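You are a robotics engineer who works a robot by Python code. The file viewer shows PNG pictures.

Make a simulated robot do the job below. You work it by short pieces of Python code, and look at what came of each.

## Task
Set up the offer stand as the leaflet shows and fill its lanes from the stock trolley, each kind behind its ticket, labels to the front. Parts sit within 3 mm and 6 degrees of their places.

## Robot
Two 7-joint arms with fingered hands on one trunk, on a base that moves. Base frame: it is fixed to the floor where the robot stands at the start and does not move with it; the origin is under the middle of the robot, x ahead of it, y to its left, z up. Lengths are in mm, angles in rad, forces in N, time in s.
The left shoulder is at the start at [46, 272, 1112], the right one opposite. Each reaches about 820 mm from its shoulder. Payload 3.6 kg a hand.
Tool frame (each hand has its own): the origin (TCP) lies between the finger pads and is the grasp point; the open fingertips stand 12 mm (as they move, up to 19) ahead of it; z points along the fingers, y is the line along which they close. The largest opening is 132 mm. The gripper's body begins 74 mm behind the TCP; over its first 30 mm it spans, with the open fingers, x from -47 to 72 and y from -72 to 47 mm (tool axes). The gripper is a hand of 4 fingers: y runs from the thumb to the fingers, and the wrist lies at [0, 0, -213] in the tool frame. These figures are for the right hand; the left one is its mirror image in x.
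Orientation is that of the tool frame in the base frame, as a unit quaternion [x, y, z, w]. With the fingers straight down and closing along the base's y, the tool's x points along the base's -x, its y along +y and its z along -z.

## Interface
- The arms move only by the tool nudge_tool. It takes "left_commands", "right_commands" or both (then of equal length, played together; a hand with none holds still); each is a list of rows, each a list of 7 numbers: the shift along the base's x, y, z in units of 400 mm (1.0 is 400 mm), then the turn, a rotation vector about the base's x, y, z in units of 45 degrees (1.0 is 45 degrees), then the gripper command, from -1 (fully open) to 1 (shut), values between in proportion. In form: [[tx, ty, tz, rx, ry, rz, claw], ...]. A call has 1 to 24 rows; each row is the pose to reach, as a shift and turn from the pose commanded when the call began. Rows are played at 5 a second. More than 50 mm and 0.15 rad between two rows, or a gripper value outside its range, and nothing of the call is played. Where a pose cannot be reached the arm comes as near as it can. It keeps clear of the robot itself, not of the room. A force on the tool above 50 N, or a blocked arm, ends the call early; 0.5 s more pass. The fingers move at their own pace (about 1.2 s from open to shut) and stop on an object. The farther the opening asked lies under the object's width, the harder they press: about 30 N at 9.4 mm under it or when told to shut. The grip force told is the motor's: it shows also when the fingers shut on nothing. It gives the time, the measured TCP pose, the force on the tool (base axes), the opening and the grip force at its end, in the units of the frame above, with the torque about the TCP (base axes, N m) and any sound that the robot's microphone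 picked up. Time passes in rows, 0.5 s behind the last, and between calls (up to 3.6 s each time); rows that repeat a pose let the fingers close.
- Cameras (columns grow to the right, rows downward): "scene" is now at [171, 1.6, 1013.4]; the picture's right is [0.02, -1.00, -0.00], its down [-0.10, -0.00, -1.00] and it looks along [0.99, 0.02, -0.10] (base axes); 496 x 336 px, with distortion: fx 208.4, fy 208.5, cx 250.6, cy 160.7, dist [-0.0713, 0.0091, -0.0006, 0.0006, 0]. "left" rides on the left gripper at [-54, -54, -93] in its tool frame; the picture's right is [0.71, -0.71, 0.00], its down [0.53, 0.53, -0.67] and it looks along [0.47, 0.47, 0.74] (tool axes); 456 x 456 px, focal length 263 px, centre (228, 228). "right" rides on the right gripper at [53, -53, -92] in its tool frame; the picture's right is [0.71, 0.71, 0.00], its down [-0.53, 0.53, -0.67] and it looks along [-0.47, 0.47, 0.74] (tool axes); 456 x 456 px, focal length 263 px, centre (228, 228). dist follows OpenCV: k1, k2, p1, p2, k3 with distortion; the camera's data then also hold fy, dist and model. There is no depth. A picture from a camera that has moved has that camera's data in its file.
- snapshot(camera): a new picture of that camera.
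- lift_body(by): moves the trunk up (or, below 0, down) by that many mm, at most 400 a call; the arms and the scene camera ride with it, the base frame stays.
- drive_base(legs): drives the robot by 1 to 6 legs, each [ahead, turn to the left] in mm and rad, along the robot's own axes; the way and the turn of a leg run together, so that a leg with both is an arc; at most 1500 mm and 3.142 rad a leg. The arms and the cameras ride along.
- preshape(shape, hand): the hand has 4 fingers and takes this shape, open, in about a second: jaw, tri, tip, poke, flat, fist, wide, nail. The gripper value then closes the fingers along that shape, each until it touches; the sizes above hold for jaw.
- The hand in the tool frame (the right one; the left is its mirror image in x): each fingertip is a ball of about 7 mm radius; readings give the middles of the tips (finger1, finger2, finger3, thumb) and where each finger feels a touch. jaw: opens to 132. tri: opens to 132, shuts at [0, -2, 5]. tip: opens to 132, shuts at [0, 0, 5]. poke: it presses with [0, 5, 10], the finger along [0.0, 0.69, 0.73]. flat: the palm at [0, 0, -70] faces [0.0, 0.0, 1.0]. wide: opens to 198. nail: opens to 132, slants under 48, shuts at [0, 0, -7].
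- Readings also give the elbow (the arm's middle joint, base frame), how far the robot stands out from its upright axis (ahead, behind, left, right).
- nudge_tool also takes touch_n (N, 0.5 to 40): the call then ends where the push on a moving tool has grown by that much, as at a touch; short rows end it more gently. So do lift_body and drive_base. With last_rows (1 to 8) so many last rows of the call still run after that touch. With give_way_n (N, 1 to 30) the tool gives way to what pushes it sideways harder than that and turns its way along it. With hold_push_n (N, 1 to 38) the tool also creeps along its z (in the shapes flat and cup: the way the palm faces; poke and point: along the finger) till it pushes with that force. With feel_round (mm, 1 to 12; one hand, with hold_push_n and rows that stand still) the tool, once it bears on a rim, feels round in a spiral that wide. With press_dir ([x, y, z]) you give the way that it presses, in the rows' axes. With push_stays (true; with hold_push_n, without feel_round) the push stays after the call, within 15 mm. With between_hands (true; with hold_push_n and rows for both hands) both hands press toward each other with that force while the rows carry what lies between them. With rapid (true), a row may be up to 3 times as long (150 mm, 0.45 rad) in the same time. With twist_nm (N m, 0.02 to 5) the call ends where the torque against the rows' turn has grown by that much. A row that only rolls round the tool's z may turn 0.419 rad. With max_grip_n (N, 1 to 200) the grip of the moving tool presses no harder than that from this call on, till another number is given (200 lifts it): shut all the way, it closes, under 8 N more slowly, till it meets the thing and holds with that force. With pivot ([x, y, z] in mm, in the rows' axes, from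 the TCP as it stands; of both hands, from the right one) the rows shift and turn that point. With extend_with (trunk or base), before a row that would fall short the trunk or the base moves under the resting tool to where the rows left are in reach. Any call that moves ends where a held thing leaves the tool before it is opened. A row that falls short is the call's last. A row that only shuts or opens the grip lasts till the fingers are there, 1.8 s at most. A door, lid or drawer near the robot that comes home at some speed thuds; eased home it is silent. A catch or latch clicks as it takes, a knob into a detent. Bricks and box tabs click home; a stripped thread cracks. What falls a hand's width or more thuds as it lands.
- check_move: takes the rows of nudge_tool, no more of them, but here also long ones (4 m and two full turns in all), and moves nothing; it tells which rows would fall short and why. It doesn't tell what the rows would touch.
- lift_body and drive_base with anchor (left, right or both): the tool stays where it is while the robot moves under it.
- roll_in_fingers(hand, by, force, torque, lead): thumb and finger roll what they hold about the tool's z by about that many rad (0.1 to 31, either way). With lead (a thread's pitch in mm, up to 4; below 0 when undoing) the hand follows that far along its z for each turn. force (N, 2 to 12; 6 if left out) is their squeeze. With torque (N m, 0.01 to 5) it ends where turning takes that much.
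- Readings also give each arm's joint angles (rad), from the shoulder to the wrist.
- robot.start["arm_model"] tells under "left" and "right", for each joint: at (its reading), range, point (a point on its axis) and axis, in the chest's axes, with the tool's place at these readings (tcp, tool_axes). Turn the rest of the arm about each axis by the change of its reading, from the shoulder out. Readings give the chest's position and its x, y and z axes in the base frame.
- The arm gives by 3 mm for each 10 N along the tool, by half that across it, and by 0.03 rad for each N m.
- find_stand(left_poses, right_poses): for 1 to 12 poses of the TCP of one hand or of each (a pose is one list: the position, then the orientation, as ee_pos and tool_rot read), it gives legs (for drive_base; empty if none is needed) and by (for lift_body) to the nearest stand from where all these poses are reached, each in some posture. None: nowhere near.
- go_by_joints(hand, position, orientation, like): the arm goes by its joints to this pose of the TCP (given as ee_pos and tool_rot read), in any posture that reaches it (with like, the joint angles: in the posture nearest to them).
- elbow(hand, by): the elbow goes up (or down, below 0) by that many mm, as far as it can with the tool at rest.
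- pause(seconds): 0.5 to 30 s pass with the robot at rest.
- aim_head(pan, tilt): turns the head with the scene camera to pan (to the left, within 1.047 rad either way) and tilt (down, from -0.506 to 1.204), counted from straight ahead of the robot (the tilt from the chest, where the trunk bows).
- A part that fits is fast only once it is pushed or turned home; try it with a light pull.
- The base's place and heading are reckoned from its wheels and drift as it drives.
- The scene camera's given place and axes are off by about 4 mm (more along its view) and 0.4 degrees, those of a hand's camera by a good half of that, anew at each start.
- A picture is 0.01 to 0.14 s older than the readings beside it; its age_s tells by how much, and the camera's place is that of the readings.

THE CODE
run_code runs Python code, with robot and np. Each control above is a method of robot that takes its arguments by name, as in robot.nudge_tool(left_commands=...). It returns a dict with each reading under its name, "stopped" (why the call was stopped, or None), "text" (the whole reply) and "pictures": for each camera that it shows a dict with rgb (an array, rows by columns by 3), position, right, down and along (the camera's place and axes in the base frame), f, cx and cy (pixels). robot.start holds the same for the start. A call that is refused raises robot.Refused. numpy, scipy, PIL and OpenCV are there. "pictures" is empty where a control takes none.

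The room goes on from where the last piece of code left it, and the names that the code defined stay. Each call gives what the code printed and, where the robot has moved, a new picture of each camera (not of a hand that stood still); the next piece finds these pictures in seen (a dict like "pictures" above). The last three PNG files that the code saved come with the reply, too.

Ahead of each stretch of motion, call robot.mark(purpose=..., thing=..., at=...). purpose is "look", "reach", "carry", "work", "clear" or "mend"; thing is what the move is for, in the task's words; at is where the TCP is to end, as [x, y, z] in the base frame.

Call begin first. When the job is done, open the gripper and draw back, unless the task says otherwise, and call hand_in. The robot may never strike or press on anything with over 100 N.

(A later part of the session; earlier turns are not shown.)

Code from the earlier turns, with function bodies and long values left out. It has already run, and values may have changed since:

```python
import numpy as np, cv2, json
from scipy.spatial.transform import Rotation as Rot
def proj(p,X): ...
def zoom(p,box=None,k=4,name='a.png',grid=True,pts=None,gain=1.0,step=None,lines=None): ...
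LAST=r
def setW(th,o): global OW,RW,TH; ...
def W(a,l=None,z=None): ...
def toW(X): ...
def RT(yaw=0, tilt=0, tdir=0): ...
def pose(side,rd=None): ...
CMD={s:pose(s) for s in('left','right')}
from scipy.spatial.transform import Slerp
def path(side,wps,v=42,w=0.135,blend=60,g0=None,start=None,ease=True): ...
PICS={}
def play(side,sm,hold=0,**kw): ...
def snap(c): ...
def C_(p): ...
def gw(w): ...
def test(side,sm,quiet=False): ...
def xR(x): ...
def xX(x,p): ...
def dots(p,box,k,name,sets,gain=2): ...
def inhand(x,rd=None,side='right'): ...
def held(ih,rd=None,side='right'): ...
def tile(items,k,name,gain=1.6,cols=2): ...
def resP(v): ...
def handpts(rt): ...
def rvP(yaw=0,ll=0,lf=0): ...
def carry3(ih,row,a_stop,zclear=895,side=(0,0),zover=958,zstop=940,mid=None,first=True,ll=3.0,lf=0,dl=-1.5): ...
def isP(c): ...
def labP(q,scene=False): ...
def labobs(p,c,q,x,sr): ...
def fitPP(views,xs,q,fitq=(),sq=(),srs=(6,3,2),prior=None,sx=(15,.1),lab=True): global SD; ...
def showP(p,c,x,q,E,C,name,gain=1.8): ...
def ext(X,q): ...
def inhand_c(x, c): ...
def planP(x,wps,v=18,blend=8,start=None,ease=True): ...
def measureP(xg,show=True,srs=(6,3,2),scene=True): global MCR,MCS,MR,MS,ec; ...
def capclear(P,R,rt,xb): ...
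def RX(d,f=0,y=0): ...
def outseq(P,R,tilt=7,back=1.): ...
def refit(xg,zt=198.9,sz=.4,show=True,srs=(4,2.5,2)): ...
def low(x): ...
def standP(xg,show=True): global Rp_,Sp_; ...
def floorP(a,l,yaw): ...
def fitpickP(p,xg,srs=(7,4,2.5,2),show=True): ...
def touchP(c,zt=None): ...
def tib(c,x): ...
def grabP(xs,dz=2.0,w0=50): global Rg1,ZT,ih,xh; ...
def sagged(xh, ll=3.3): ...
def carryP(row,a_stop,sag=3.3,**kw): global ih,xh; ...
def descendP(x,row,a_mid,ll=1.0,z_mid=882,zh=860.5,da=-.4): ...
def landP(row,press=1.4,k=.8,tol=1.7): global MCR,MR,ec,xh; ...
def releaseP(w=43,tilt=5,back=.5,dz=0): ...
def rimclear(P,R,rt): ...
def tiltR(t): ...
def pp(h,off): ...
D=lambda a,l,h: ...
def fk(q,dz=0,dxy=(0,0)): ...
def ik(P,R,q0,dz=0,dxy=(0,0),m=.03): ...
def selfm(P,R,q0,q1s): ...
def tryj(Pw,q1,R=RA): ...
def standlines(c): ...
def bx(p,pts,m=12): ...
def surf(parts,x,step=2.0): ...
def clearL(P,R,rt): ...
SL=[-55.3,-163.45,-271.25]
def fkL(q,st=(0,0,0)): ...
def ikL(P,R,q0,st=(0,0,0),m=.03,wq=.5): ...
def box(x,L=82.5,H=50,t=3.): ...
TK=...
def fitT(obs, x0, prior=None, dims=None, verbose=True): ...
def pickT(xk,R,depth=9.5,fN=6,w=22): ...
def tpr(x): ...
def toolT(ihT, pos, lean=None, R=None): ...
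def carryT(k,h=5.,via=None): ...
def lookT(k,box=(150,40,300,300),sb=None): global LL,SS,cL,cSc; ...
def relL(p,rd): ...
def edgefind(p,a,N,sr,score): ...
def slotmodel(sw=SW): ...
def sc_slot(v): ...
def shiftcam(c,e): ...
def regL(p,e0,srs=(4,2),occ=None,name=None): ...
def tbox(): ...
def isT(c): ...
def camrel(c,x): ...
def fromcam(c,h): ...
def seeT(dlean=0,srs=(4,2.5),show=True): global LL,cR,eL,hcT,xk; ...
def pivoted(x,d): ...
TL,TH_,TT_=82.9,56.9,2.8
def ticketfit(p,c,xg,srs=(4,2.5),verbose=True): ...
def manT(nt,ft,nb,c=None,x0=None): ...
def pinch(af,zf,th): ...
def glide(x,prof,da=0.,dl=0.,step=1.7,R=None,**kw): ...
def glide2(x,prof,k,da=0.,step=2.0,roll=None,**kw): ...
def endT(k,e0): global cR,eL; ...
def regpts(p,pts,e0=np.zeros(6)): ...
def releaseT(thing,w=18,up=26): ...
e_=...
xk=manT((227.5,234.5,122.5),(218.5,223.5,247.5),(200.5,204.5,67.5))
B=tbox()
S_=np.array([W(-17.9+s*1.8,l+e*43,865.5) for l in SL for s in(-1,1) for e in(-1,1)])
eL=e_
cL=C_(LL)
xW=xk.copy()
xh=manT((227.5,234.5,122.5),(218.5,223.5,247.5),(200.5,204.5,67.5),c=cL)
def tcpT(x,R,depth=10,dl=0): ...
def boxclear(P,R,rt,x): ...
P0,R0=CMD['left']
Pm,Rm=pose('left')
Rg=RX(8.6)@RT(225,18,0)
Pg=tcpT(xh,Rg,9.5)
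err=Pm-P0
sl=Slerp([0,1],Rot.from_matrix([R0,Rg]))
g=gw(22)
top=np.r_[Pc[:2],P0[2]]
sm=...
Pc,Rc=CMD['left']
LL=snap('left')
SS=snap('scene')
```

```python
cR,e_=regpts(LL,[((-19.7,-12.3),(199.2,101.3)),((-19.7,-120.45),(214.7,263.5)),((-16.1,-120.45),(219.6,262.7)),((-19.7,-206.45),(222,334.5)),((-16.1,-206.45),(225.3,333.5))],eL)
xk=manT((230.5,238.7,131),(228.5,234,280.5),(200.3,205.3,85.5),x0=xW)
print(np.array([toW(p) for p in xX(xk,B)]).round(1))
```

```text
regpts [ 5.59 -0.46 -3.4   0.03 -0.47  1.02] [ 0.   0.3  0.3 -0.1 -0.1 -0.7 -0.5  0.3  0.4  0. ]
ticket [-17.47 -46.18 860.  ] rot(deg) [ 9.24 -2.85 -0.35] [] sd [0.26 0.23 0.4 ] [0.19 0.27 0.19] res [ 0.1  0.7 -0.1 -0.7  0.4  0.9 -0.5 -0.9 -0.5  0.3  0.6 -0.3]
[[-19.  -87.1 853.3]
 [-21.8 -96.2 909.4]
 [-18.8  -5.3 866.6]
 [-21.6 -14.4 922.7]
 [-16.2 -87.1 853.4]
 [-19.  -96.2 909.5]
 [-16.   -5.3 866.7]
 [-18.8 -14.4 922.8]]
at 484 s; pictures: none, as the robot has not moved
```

```python
Pc,Rc=CMD['left'];Pm,Rm=pose('left')
piv=xX(xk,[0,-TL/2,0])-RW@e_[:3]      # right bottom corner in the hand's coordinates
def mv(u1,u2,dz=0):
    dR=RX(-9.1*u2);sh=RW@np.array([-.3*u1,-8.5*u1-1.0*u2,1.5*min(1,u1*2)+dz])
    return (Pc+(piv+dR@(Pm-piv)-Pm)+sh,dR@Rc,1.)
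sm=[mv(u,0) for u in(.2,.5,.8,1)]+[mv(1,u) for u in np.linspace(0,1,8)[1:]]+[mv(1,1,-1.5),mv(1,1,-3)]
print([toW(p).round(1).tolist() for p,_,_ in sm]);print([clearL(p+RW@eL[:3],r,13.3) for p,r,_ in sm[::3]])
robot.mark(purpose="mend",thing="orange ticket",at=sm[-1][0].tolist())
ok=play('left',sm,touch_n=3)
LL=snap('left');SS=snap('scene');zoom(LL,(170,40,270,160),8,'a.png',gain=2);zoom(LL,(185,225,255,335),9,'b.png',gain=2.5);zoom(SS,(141,200,241,270),10,'c.png',gain=2.2)
```

```text
[[-25.0, -58.6, 914.2], [-25.1, -61.2, 915.1], [-25.2, -63.7, 915.1], [-25.3, -65.4, 915.1], [-25.3, -64.3, 914.4], [-25.3, -63.2, 913.7], [-25.3, -62.1, 912.9], [-25.3, -61.1, 912.1], [-25.3, -60.0, 911.3], [-25.3, -59.0, 910.5], [-25.3, -58.0, 909.6], [-25.3, -58.0, 908.1], [-25.3, -58.0, 906.6]]
[(5.4, 11.2), (4.9, 12.1), (5.6, 11.4), (6.2, 11.1), (6.3, 11.1)]
left t 486.8 W [-23.77 -56.86 906.32] err [ 1.52  1.1  -0.29] rot [0.001, 0.003, -0.002] F [-2.63  0.34  2.  ] T [0.01, 0.11, -0.04] w 12.6 gf 6.0 stop None
   q [1.269, 0.565, -1.482, 1.785, -2.161, 1.321, 2.363] elbow [-139.91  223.08 1182.62]
   ! left_touch: [[-8.3, -4.2, 8.8], [4.2, 7.5, 10.6], [6.7, 3.4, 2.3], [-2.9, -6.7, 3.3]]
   ! left joints allow a turn about the tool's z of: [5.76, -1.222]
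at 487 s; pictures: scene, left, a.png, b.png, c.png
```

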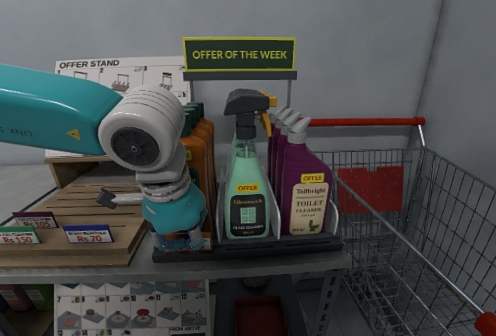

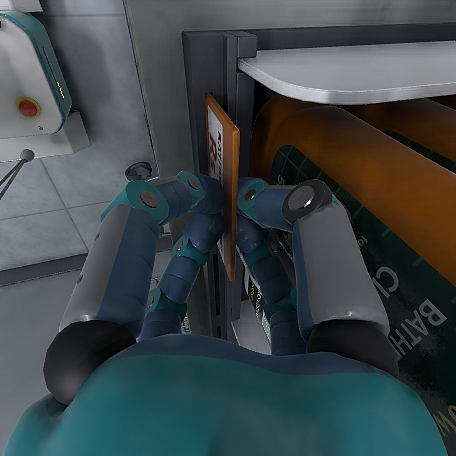

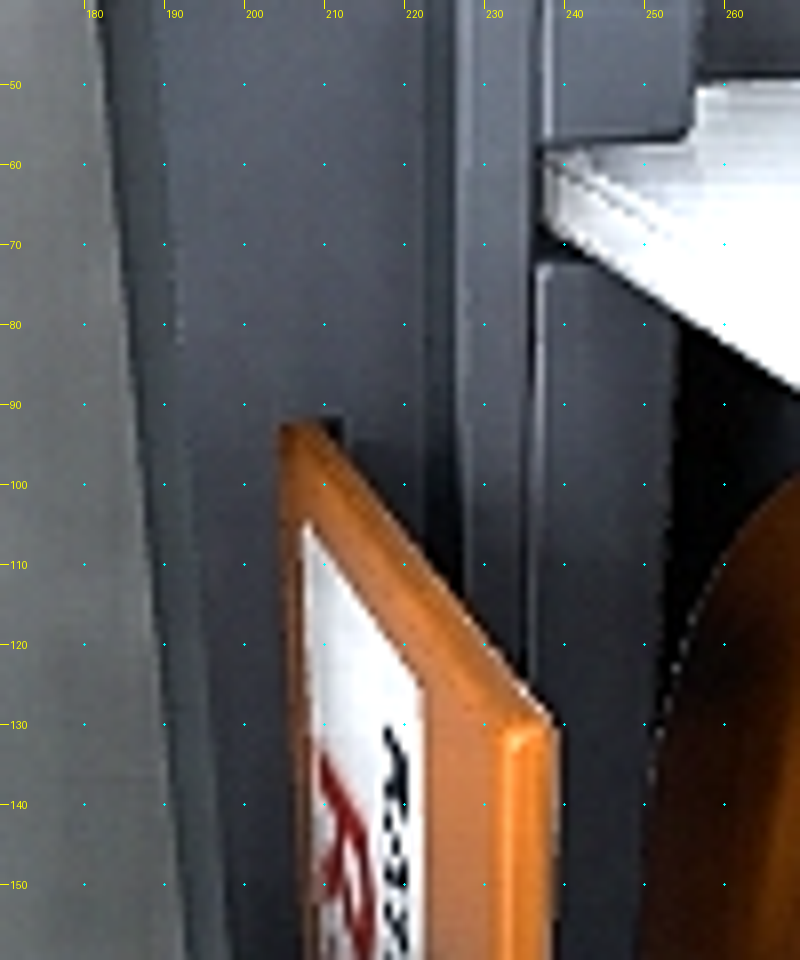

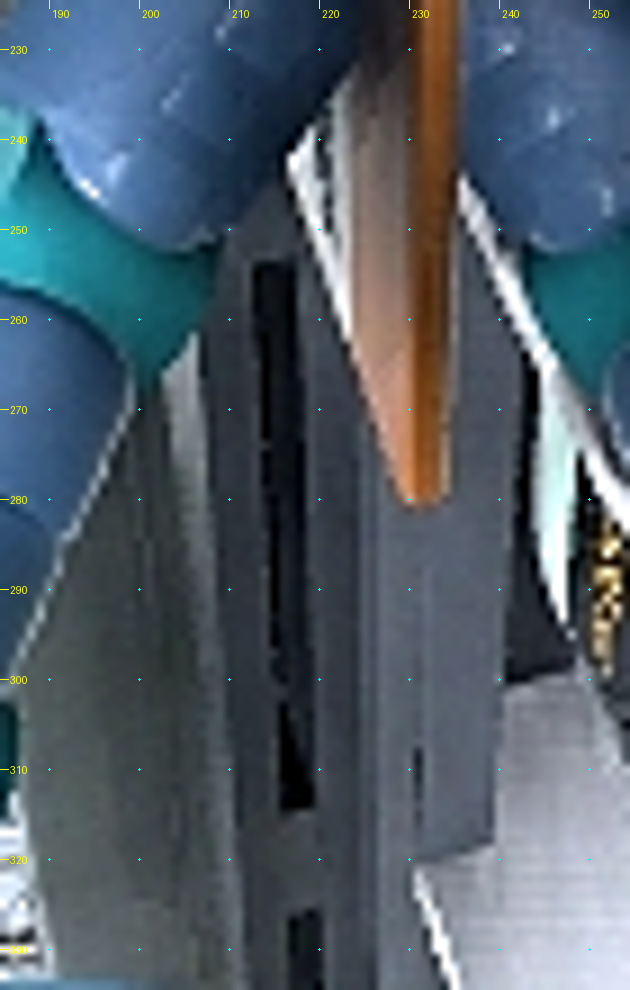

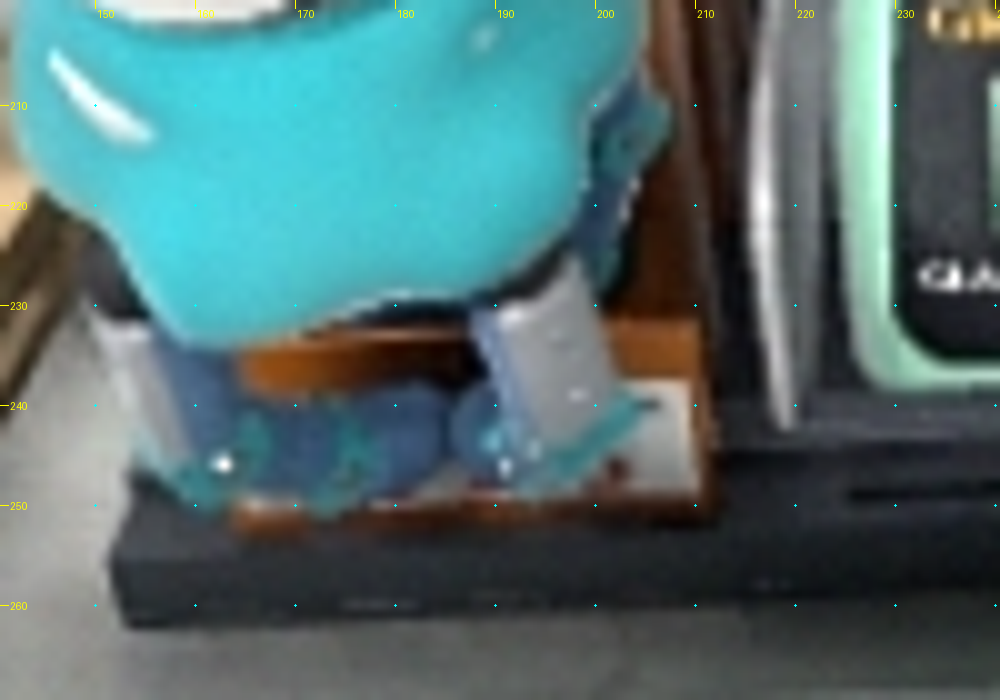

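```python
cR,e_=regpts(LL,[((-16.1,-12.3),(212.3,91.7)),((-19.7,-120.45),(212.6,253.7)),((-16.1,-120.45),(217.5,253.5)),((-19.7,-206.45),(215.7,314.5)),((-16.1,-206.45),(219.3,314.2)),((-19.7,-228.25),(216.5,326)),((-16.1,-228.25),(220,325.6))],eL)
def manT2(nt,ft,edge,c=None,x0=None):
    c=cR if c is None else c
    ob=[(c,'p',(-1,1,1),(nt[0],nt[2]),.6),(c,'p',(1,1,1),(nt[1],nt[2]),.6),(c,'p',(-1,-1,1),(ft[0],ft[2]),.6),(c,'p',(1,-1,1),(ft[1],ft[2]),.6),(c,'l',[(1,1,0),(1,1,1)],np.array(edge),.6)]
    return fitT(ob,x0,prior=lambda x:[(x[0]+17.9)/.5,x[3]/.02])
xk=manT2((231,238.8,129.5),(228.5,234,280.5),[(210,93),(220,105.5),(230,118)],x0=np.array([-17.9,SL[0],853,0,0,0.]))
print(np.array([toW(p) for p in xX(xk,B)]).round(1))
```

```text
regpts [ 4.38  0.42 -3.69  0.1  -0.21  2.82] [-0.1  0.2  0.3  0.5 -0.  -1.3  0.3  1.1  0.3 -0.4 -0.2  0.5 -0.3 -0.7]
ticket [-17.92 -54.62 852.03] rot(deg) [-0.48 -2.25 -0.25] [] sd [0.47 0.82 0.64] [0.47 0.38 0.27] res [-0.2  0.7  0.1 -0.6  0.5  0.9 -0.5 -0.9  0.1  0.   0.  -0.   0.1]
[[-19.5 -96.1 852.3]
 [-21.7 -95.6 909.2]
 [-19.1 -13.2 851.6]
 [-21.4 -12.7 908.5]
 [-16.7 -96.1 852.4]
 [-18.9 -95.6 909.3]
 [-16.3 -13.2 851.7]
 [-18.6 -12.7 908.6]]
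at 487 s; pictures: none, as the robot has not moved
```

```python
eL=e_.copy();TPL={'orange':xk.copy()}
print(TK)
xg=np.array([3.4-2.8,268.8,917.5-TH_,0,0,0.])
Rg=RT(225,19.5,0);Pg=tcpT(xg,Rg,9.5);Ppre=Pg+[0,0,25];print(toW(Pg))
P,R=CMD['left'];d=lambda a,z:P+RW@np.array([a,0,z]);g=gw(23)
smR=[(d(-1.,0),R,g)]*2+[(d(-1.,3),R,g),(d(-1.2,12),R,g),(d(-3,27),R,g)]
print([clearL(p+RW@(eL[:3]+[1.4,1,0]),r,18.5) for p,r,_ in smR])
smG=path('left',[(W(-38,0,952),R,g),(W(-30,200,956),Rg,gw(22)),(Ppre,Rg,gw(22))],v=[30,42,26],blend=[35,45],start=smR[-1][:2],g0=g)
print([toW(p).round().tolist() for p,_,_ in smG]);print([min(clearL(p+RW@eL[:3],r,18.5)) for p,r,_ in smG]);test('left',smR+smG)
zoom(SS,(0,170,170,290),6,'a.png',gain=1.8)
```

```text
{'or': array([ 48.4, 128.8, 864. ,   0. ,   0. ,   0. ]), 'pu': array([ 48.1, 269.2, 864. ,   0. ,   0. ,   0. ]), 'gr': array([  3.4, 268.8, 864. ,   0. ,   0. ,   0. ]), 'bl': array([  2.9, 129. , 864. ,   0. ,   0. ,   0. ])}
[ -1.   268.8  912.52]
[(2.8, 10.0), (2.8, 10.0), (2.8, 9.9), (3.0, 10.2), (4.7, 11.6)]
[[-31.0, -44.0, 938.0], [-35.0, -17.0, 946.0], [-37.0, 17.0, 952.0], [-36.0, 57.0, 953.0], [-34.0, 98.0, 954.0], [-32.0, 139.0, 955.0], [-30.0, 180.0, 955.0], [-23.0, 211.0, 952.0], [-15.0, 235.0, 947.0], [-6.0, 257.0, 941.0], [-1.0, 269.0, 938.0]]
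[7.5, 11.4, 20.7, 48.6, 85.0, 123.5, 162.2, 192.2, 214.1, 234.4, 244.8]
16 rows: every row is in reach
at 487 s; pictures: scene, a.png
```

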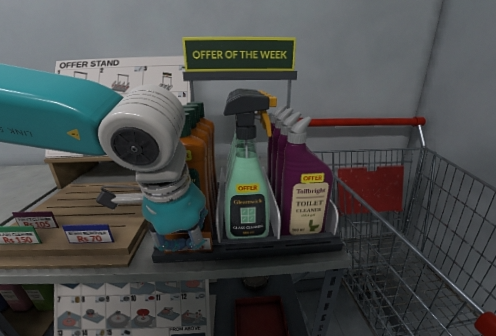

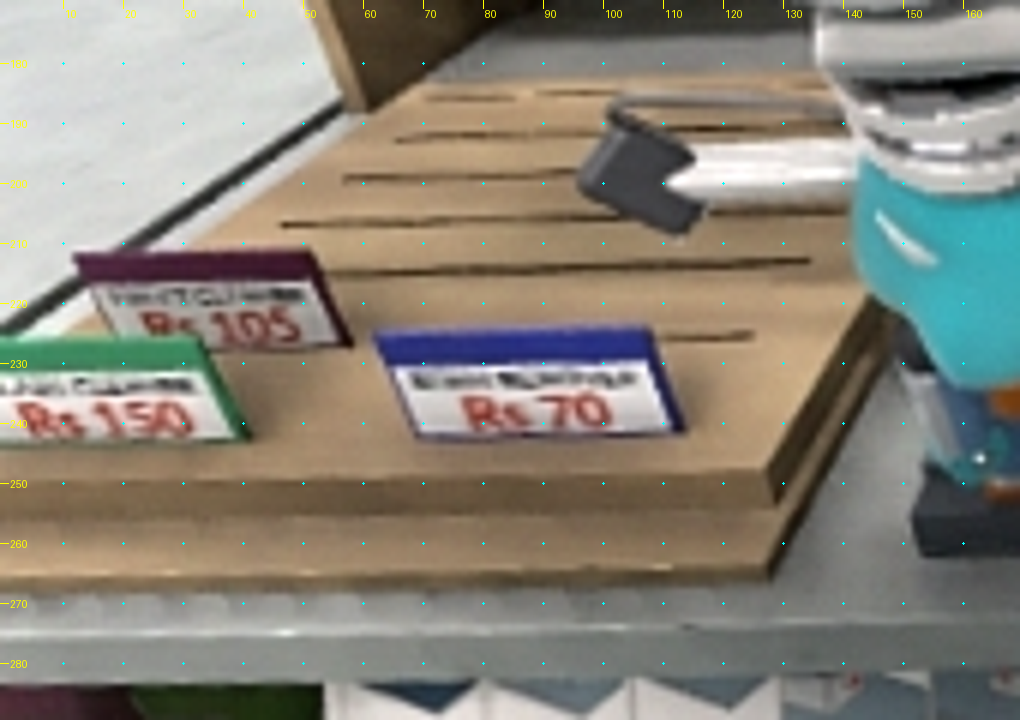

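```python
robot.mark(purpose="clear",thing="orange ticket",at=smR[-1][0].tolist())
ok=play('left',smR[:2])
free=ok and 'left_touch' not in LAST['text'] and LAST['left_grip_width']>20
print('free',free)
if free:
    ok=play('left',smR[2:]);L1=dict(PICS['left']);S1=dict(PICS['scene'])
    c=shiftcam(C_(L1),eL);dots(L1,(150,30,300,320),3,'a.png',[(proj(c,xX(xk,B)),'cyan')],gain=1.8)
    # the ticket stayed if the point under its top edge is still orange where it was, and the fingers feel nothing
    print('left_touch' in LAST['text'])
```

```text
left t 488.3 W [-24.69 -57.4  905.92] err [ 1.6   0.56 -0.69] rot [0.003, 0.002, -0.001] F [-0.48  1.42  0.8 ] T [0.01, -0.04, 0.01] w 22.8 gf 0.0 stop None
   q [1.267, 0.565, -1.484, 1.787, -2.166, 1.321, 2.367] elbow [-139.43  220.39 1182.72]
   ! left joints allow a turn about the tool's z of: [5.76, -1.222]
free True
left t 489.4 W [-27.76 -56.81 931.52] err [ 0.53  1.16 -2.09] rot [0.003, 0.002, -0.001] F [-0.25 -0.44  0.2 ] T [0.01, -0.01, 0.0] w 22.8 gf 0.0 stop None
   q [1.316, 0.592, -1.463, 1.836, -2.114, 1.354, 2.379] elbow [-137.38  224.35 1202.52]
   ! left joints allow a turn about the tool's z of: [5.76, -1.222]
False
at 489 s; pictures: scene, left, a.png
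```

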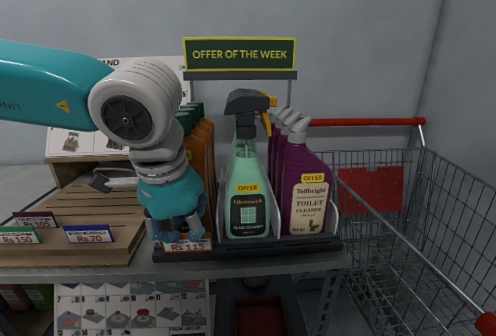

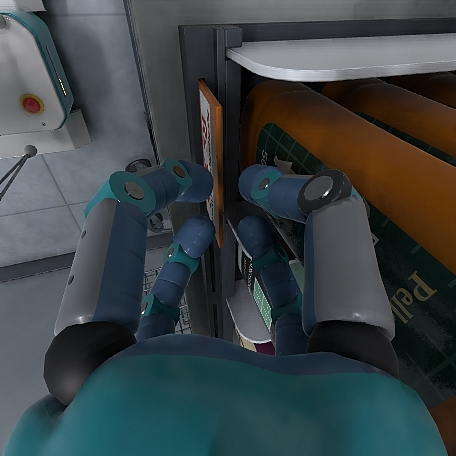

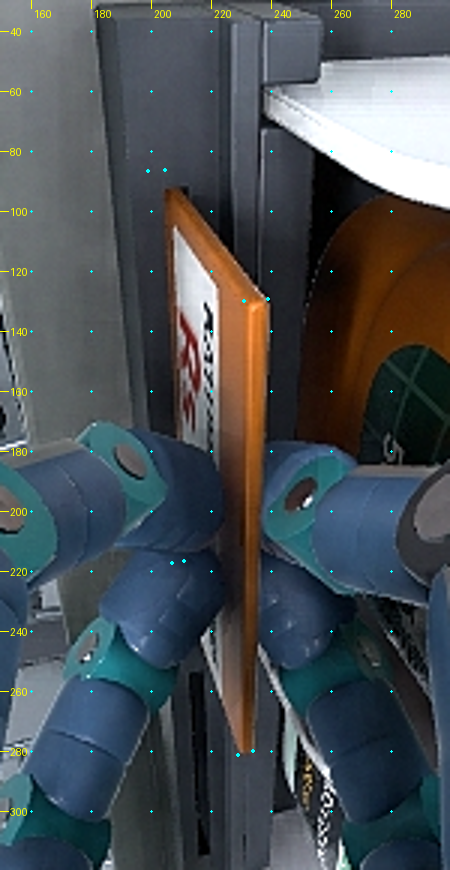

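```python
L1=snap('left');S1=snap('scene')
robot.mark(purpose="reach",thing="green ticket",at=Pg.tolist())
ok=play('left',smG)
LL=snap('left');SS=snap('scene');cL=C_(LL)
dots(LL,(150,40,300,320),4,'a.png',[(proj(cL,xX(xg,B)),'cyan')],gain=1.8)
tile([(LL,(170,55,250,145)),(LL,(185,200,265,290))],8,'b.png',gain=1.8)
tile([(L1,(180,60,250,140)),(L1,(190,225,260,320))],8,'c.png',gain=2.2)
```

```text
left t 492.1 W [ -2.71 270.53 934.22] err [-1.71  1.73 -3.31] rot [0.006, -0.0, -0.005] F [-0.03 -0.41  0.1 ] T [0.0, -0.02, 0.01] w 22.8 gf 0.1 stop None
   q [1.117, 1.414, -1.484, 1.887, -1.934, 0.881, 1.672] elbow [-286.17  423.88 1269.02]
   ! left joints allow a turn about the tool's z of: [4.887, -1.396]
at 492 s; pictures: scene, left, b.png, t.png, c.png
```

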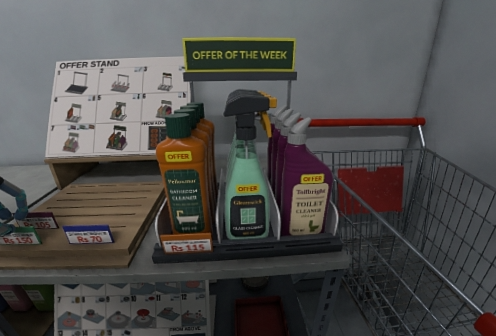

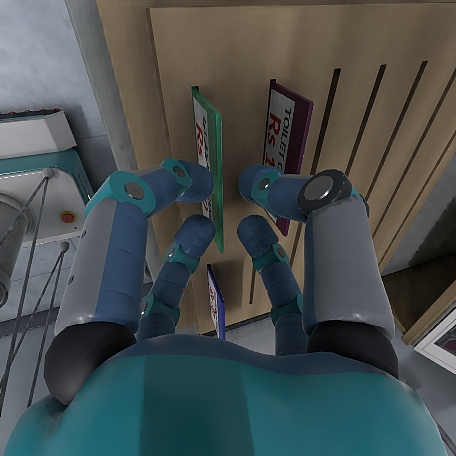

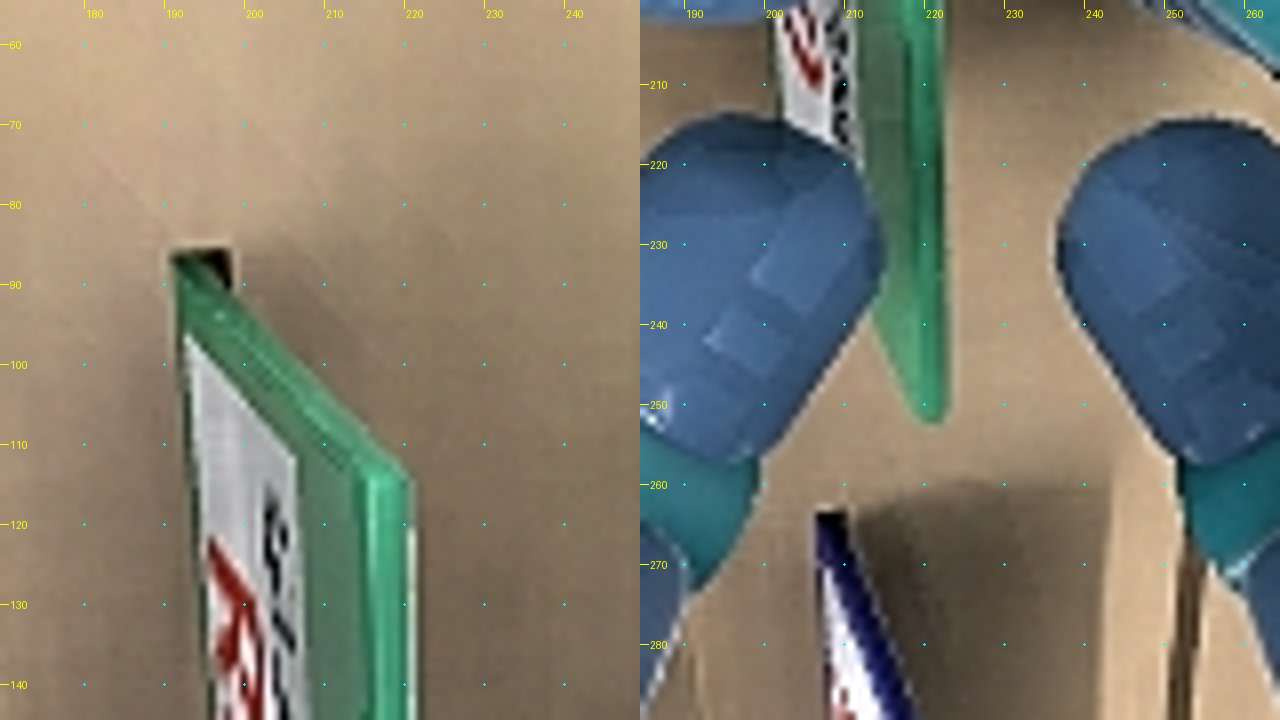

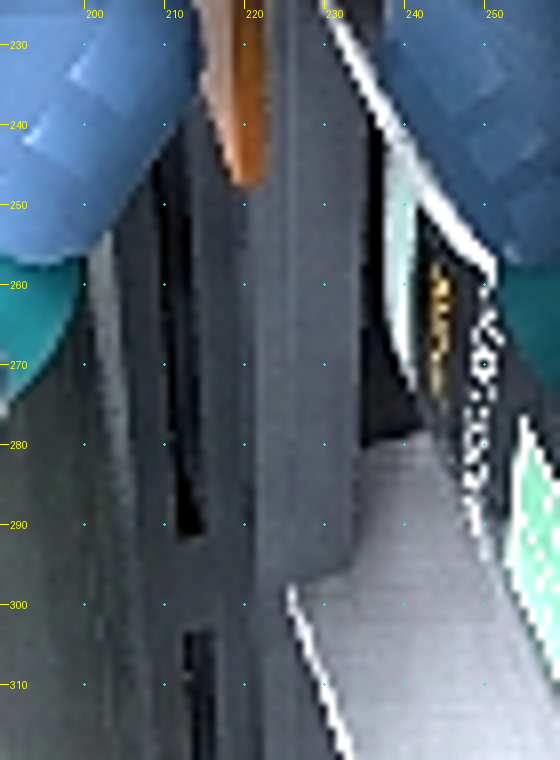

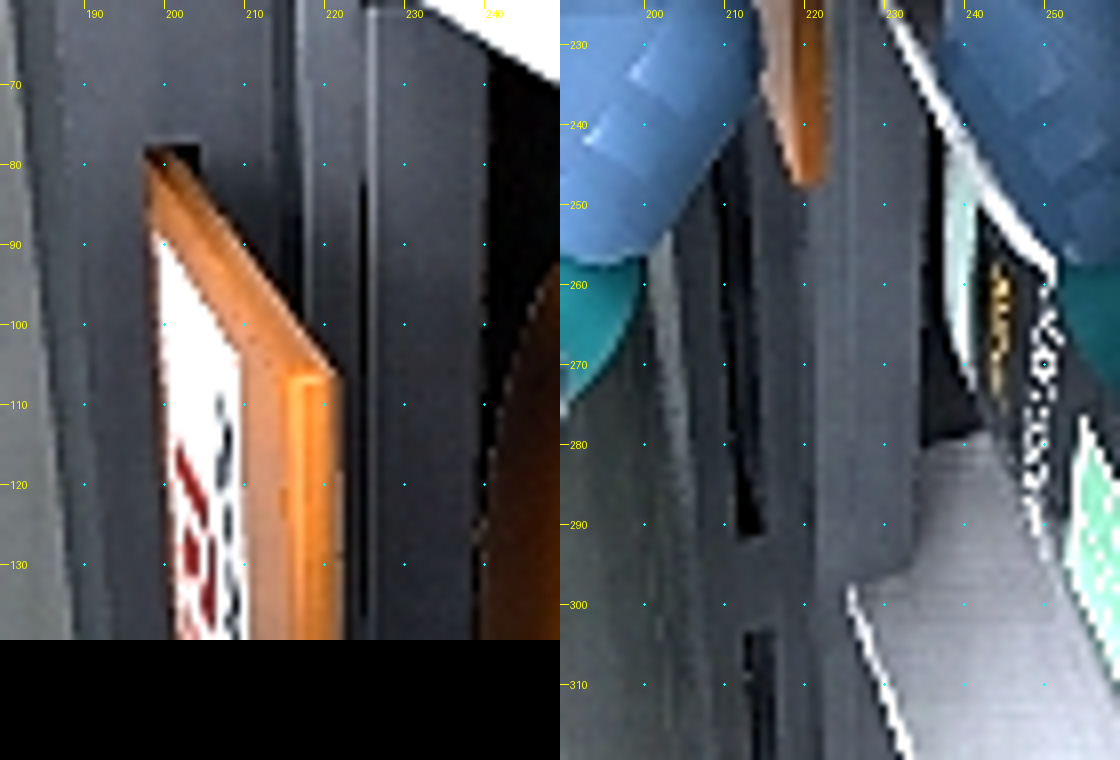

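```python
c1,e1=regpts(L1,[((-19.7,-12.3),(197.5,77.7)),((-16.1,-12.3),(204.3,77.5)),((-19.7,-206.45),(211.5,291.3)),((-16.1,-206.45),(215,291)),((-19.7,-228.25),(212.5,303.5)),((-16.1,-228.25),(216,303.2))],eL)
TPL['orange']=manT2((214.5,221.7,106),(217.7,222.5,247.5),[(201.5,78.8),(210,90.5),(219,103)],c=c1,x0=np.array([-17.9,SL[0],853,0,0,0.]))
def trayT(nt,ft,edge,c,x0):
    ob=[(c,'p',(-1,1,1),(nt[0],nt[2]),.6),(c,'p',(1,1,1),(nt[1],nt[2]),.6),(c,'p',(-1,-1,1),(ft[0],ft[2]),.6),(c,'p',(1,-1,1),(ft[1],ft[2]),.6),(c,'l',[(1,1,0),(1,1,1)],np.array(edge),.6)]
    return fitT(ob,x0,prior=lambda x:[x[3]/.005,x[4]/.04])
xk=trayT((214.3,221.2,113),(218.5,223.2,252.3),[(196,88),(207,99.5),(219,112)],cL,xg)
print(np.array([toW(p) for p in xX(xk,B)]).round(1))
Pg=tcpT(xk,Rg,9.5);print(toW(Pg),toW(pose('left')[0]),[boxclear(Pg+[0,0,dz],Rg,18,xk) for dz in(20,15,10,5,0)])
zoom(LL,(255,65,335,245),6,'a.png',gain=2)
```

```text
regpts [ 4.5   1.7  -3.3   1.04 -0.34  1.88] [ 0.2  0.3 -0.1 -0.3  0.4  1.   0.2 -0.2 -0.   0.  -0.6 -1.2]
ticket [-17.96 -55.16 852.5 ] rot(deg) [-0.41 -3.74 -0.49] [] sd [0.47 0.86 0.77] [0.55 0.4  0.28] res [ 0.3  0.5 -0.6 -0.2  0.3  0.6 -0.3 -0.7  0.   0.1  0.3 -0.   0. ]
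ticket [  0.31 268.98 860.78] rot(deg) [-0.03  0.26 -0.18] [] sd [0.73 0.55 0.66] [0.28 0.65 0.24] res [-0.1  1.1 -0.7 -0.2  0.3  0.9 -0.4 -0.9 -0.2  0.4  1.  -0.   0. ]
[[ -1.2 227.5 860.8]
 [ -1.  227.6 917.7]
 [ -1.  310.4 860.8]
 [ -0.7 310.5 917.7]
 [  1.6 227.5 860.8]
 [  1.8 227.6 917.7]
 [  1.8 310.4 860.8]
 [  2.1 310.5 917.7]]
[ -1.08 269.   912.7 ] [ -2.71 270.53 934.22] [6.0, 4.0, 3.7, 2.8, 2.8]
at 492 s; pictures: a.png
```

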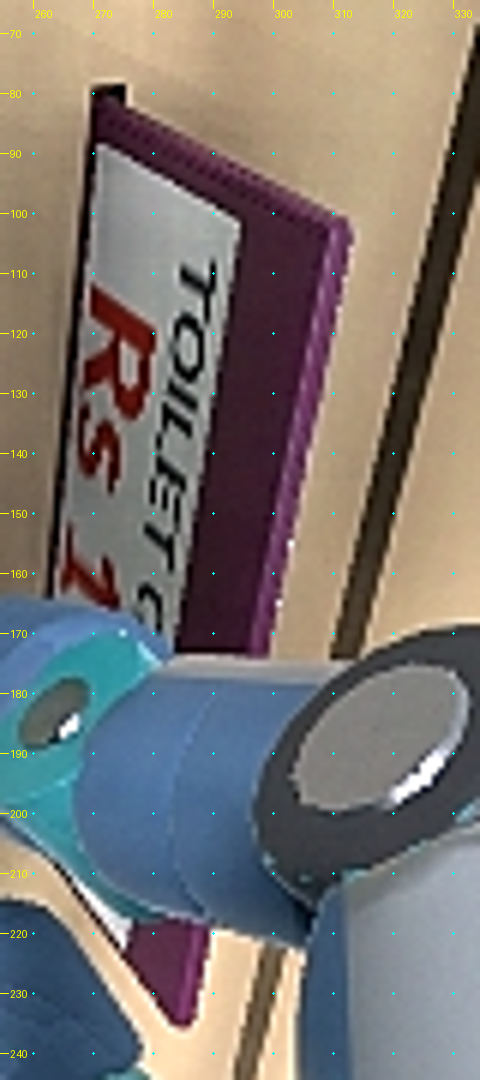

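```python
xp=trayT((308.5,313.5,101.5),(283,287,235.3),[(274,80.5),(290,89),(311,100)],cL,np.array([45.3,269.2,860.6,0,0,0.]))
ok=pickT(xk,Rg,w=22)
LL=snap('left');zoom(LL,(170,60,270,310),4,'a.png',gain=1.8)
```

```text
ticket [ 45.6  269.13 860.58] rot(deg) [-0.01 -0.52  0.11] [] sd [1.29 0.54 0.67] [0.28 1.05 0.34] res [-0.4  0.6  0.3 -0.4  0.1  0.8 -0.2 -0.8 -0.1  0.1  0.2  0.  -0. ]
left t 493.4 W [  0.36 268.04 913.62] err [ 0.41  0.07 -1.07] rot [0.007, 0.002, -0.004] F [-0.28 -0.54 -0.1 ] T [-0.01, 0.0, -0.01] w 22.8 gf 0.1 stop None
   q [1.08, 1.372, -1.491, 1.85, -1.979, 0.853, 1.691] elbow [-275.78  416.44 1251.82]
   ! left joints allow a turn about the tool's z of: [5.061, -1.396]
want [ -1.08 269.   912.7 ]
left t 495.1 W [ -1.1  268.42 913.42] err [-1.04  0.45 -1.27] rot [0.006, 0.004, -0.002] F [-2.09  0.06  0.5 ] T [0.04, 0.12, 0.0] w 9.5 gf 6.8 stop None
   q [1.08, 1.374, -1.492, 1.852, -1.976, 0.857, 1.689] elbow [-276.5   414.57 1250.22]
   ! left_touch: [[-9.8, -4.1, 11.1], [4.2, 9.4, 10.7], [6.2, 2.8, 3.9], [-3.8, -6.0, 3.3]]
   ! left joints allow a turn about the tool's z of: [5.061, -1.396]
at 495 s; pictures: scene, left, a.png
```

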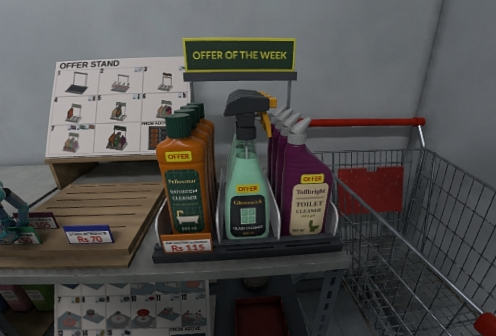

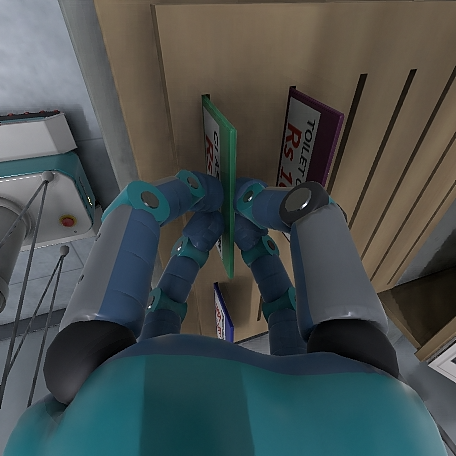

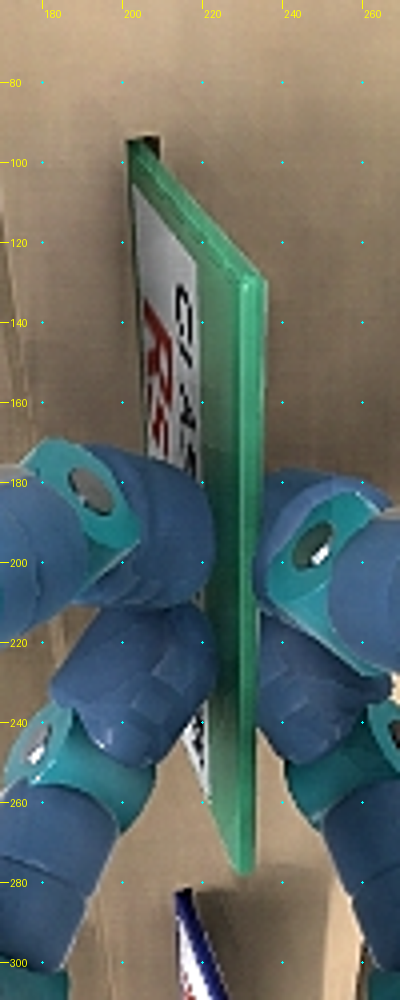

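```python
def liftT(k,thing):
    P,R=CMD['left'];d=lambda a,z:P+RW@np.array([a,0,z])
    robot.mark(purpose="carry",thing=thing,at=W(-25,SL[k],908).tolist())
    return play('left',[(d(a,z),R,1.) for a,z in((-.7,3),(-1.3,7.5),(-2.5,13),(-5,20),(-7,28),(-8,34))])
ok=liftT(1,"green ticket")
LL=snap('left');cL=C_(LL);tile([(LL,(190,60,270,150)),(LL,(190,205,270,295))],8,'b.png',gain=1.8)
```

```text
left t 496.8 W [ -8.02 268.81 947.92] err [ 0.03  0.85 -0.77] rot [0.004, -0.002, -0.001] F [ 0.32 -0.32 -0.7 ] T [-0.03, 0.03, 0.03] w 8.5 gf 4.3 stop None
   q [1.121, 1.443, -1.457, 1.934, -1.927, 0.913, 1.681] elbow [-291.03  422.54 1269.62]
   ! left_touch: [[-5.6, -3.6, 3.0], [3.1, 6.1, 5.1], [5.1, 2.6, 3.5], [-2.2, -5.1, 4.0]]
   ! left joints allow a turn about the tool's z of: [4.712, -1.396]
at 497 s; pictures: scene, left, t.png, b.png
```

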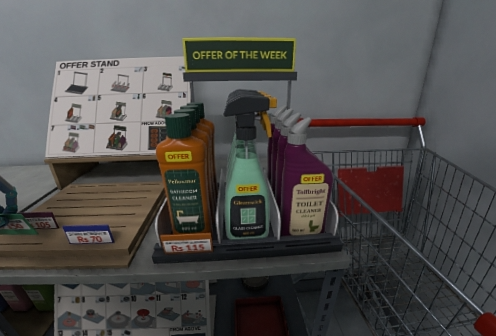

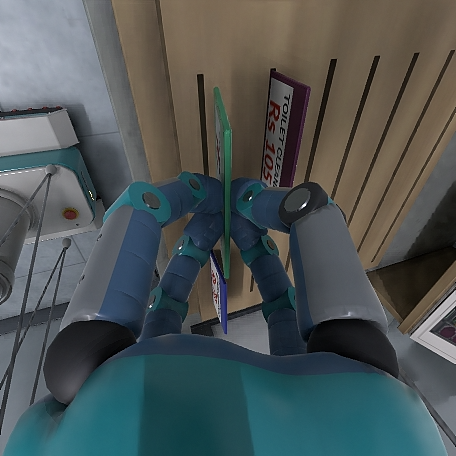

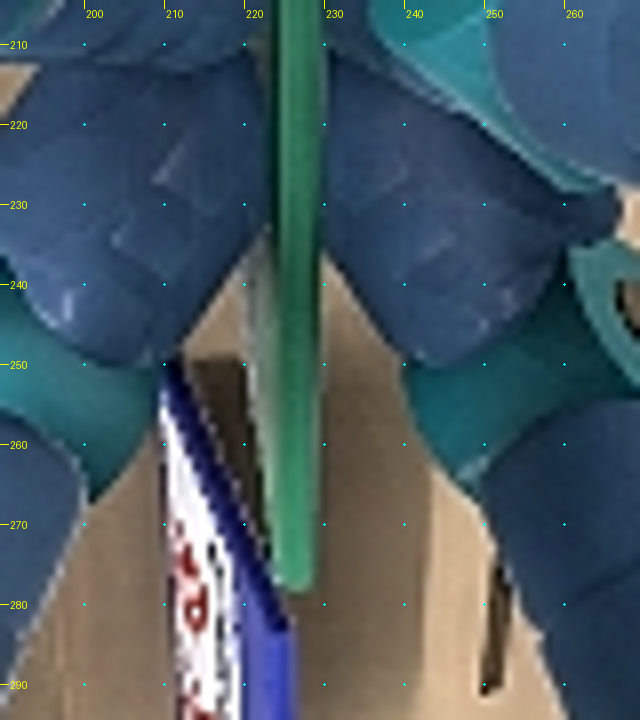

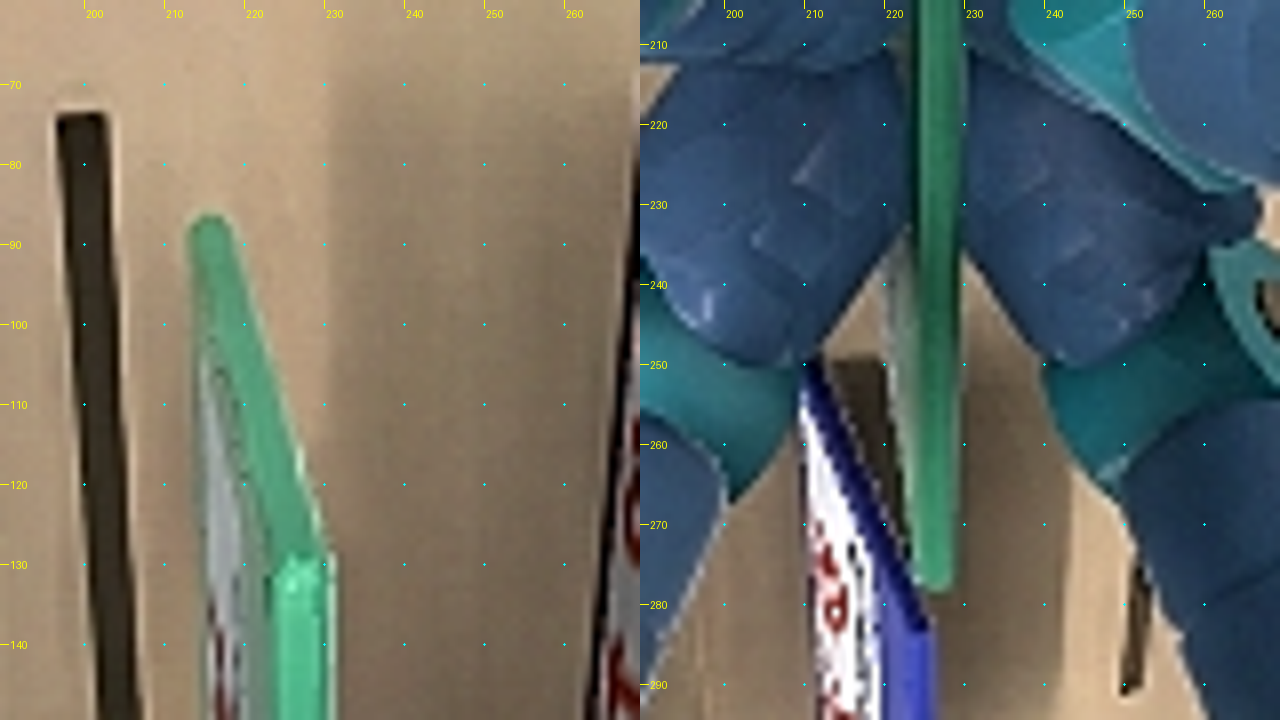

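```python
LL=snap('left');cL=C_(LL)
x=manT((223.5,231.2,129),(223.7,228.7,278.3),(213,218.5,86.3),c=cL,x0=np.array([2,269,896,0,-.22,0.]))
ihT=inhand(x,side='left')
OTH={'blue':np.array([0.,129,860.7,0,0,0]),'purple':xp,'orange':np.r_[TPL['orange'][:3]-eL[:3],TPL['orange'][3:]]}
GP=np.array([[0,y,z] for y in np.linspace(-TL/2,TL/2,15) for z in np.linspace(0,TH_,9)])
def tclear(P,R,ih,others):
    X=P+R@ih[0]+GP@(R@ih[1]).T;o=[]
    for xo in others:
        Y=(X-W(xo[:3]))@xR(xo);lo=np.array([-TT_/2,-TL/2,0]);hi=np.array([TT_/2,TL/2,TH_])
        o.append(np.linalg.norm(np.maximum(0,np.maximum(lo-Y,Y-hi)),axis=1).min()-1.4)
    return round(float(min(o)),1)
def carryT2(k,via,others,h=5.):
    Ph,Rh=toolT(ihT,np.array([-17.9-.3,SL[k],865.5+h])-eL[:3]*[1,1,.6]);P0,R0=CMD['left'];ph=toW(Ph)
    wps=[(W(*v),(R0 if i==0 else Rh),1.) for i,v in enumerate(via)]+[(W(ph[0]-22,ph[1]+6,ph[2]+22),Rh,1.),(Ph,Rh,1.)]
    sm=path('left',wps,v=[26]+[40]*(len(wps)-2)+[13],blend=[25]+[35]*(len(wps)-3)+[16])
    print('foot',[toW(P+R@ihT[0]).round().tolist() for P,R,_ in sm]);print('hand/bottles',[min(clearL(P+RW@eL[:3],R,11.5)) for P,R,_ in sm])
    print('ticket/tickets',[tclear(P,R,ihT,others) for P,R,_ in sm]);print('hand/tickets',[min(boxclear(P,R,11.5,o) for o in others) for P,R,_ in sm])
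    print('tool z',(RW.T@Rh)[:,2].round(3));t=test('left',sm)
    return sm if t.startswith('every') else None
sm=carryT2(1,[(-50,235,968),(-66,-40,962)],list(OTH.values()))
```

```text
ticket [  4.44 266.73 896.24] rot(deg) [ -0.03 -13.49  -0.74] [] sd [0.27 0.28 0.39] [0.2  0.26 0.2 ] res [-0.3  0.2  0.3 -0.2 -0.   0.3  0.  -0.3 -0.   0.1  0.  -0.1]
foot [[-5.0, 259.0, 901.0], [-23.0, 244.0, 909.0], [-37.0, 221.0, 915.0], [-40.0, 184.0, 915.0], [-43.0, 146.0, 914.0], [-45.0, 109.0, 914.0], [-47.0, 71.0, 913.0], [-49.0, 34.0, 912.0], [-51.0, -4.0, 911.0], [-52.0, -42.0, 909.0], [-51.0, -79.0, 905.0], [-48.0, -116.0, 900.0], [-43.0, -153.0, 894.0], [-35.0, -160.0, 885.0], [-27.0, -163.0, 877.0], [-23.0, -164.0, 873.0]]
hand/bottles [239.9, 230.4, 211.1, 176.1, 141.5, 108.7, 79.3, 56.3, 45.3, 45.3, 44.0, 43.2, 36.7, 28.9, 20.4, 16.1]
ticket/tickets [45.4, 37.6, 35.7, 37.8, 39.6, 41.7, 44.0, 21.6, 22.7, 23.4, 21.9, 19.4, 20.7, 22.5, 23.0, 24.1]
hand/tickets [55.2, 74.9, 69.7, 57.9, 58.3, 59.2, 60.6, 62.8, 49.7, 48.2, 43.5, 38.7, 51.4, 50.1, 46.3, 45.3]
tool z [ 0.34  0.01 -0.94]
16 rows: every row is in reach
at 497 s; pictures: scene
```

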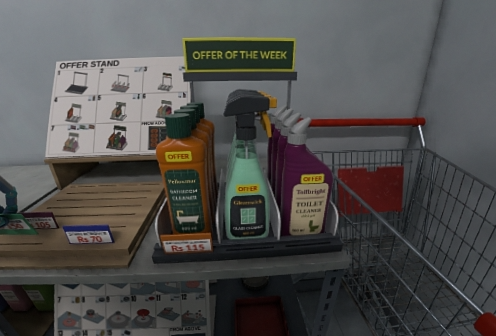

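```python
robot.mark(purpose="carry",thing="green ticket",at=W(-25,SL[1],908).tolist())
ok=play('left',sm)
LL=snap('left');SS=snap('scene');cL=C_(LL);cSc=C_(SS)
zoom(LL,(180,20,260,145),8,'a.png',gain=2.3);zoom(LL,(185,225,255,335),9,'b.png',gain=2.8)
c=shiftcam(cL,eL);print(proj(c,S_).round(1).tolist());print(proj(cL,xX(held(ihT,side='left'),B)).round(1).tolist())
```

```text
left t 500.4 W [ -35.04 -161.11  925.72] err [0.04 0.78 1.32] rot [0.0, -0.0, -0.009] F [-2.06  2.68  7.7 ] T [0.02, 0.03, 0.0] w 7.8 gf 5.8 stop None
   q [1.367, 0.26, -1.459, 1.569, -2.135, 1.412, 2.442] elbow [-128.34  118.74 1187.12]
   ! left_touch: [[-5.6, -3.0, 7.2], [3.0, 5.8, 8.1], [6.3, 3.1, 3.8], [-2.8, -5.1, 3.2]]
   ! left joints allow a turn about the tool's z of: [5.585, -1.047]
[[210.7, 39.6], [197.4, -377.7], [218.0, 39.3], [211.1, -372.5], [216.4, 218.3], [212.3, 91.3], [221.0, 217.3], [218.9, 90.7], [219.0, 300.8], [217.0, 239.5], [222.4, 299.7], [221.3, 238.5]]
[[218.4, 219.4], [226.2, 283.6], [216.2, 95.0], [227.7, 140.1], [222.3, 219.2], [231.2, 283.2], [221.6, 94.9], [235.5, 139.9]]
at 500 s; pictures: scene, left, a.png, b.png
```

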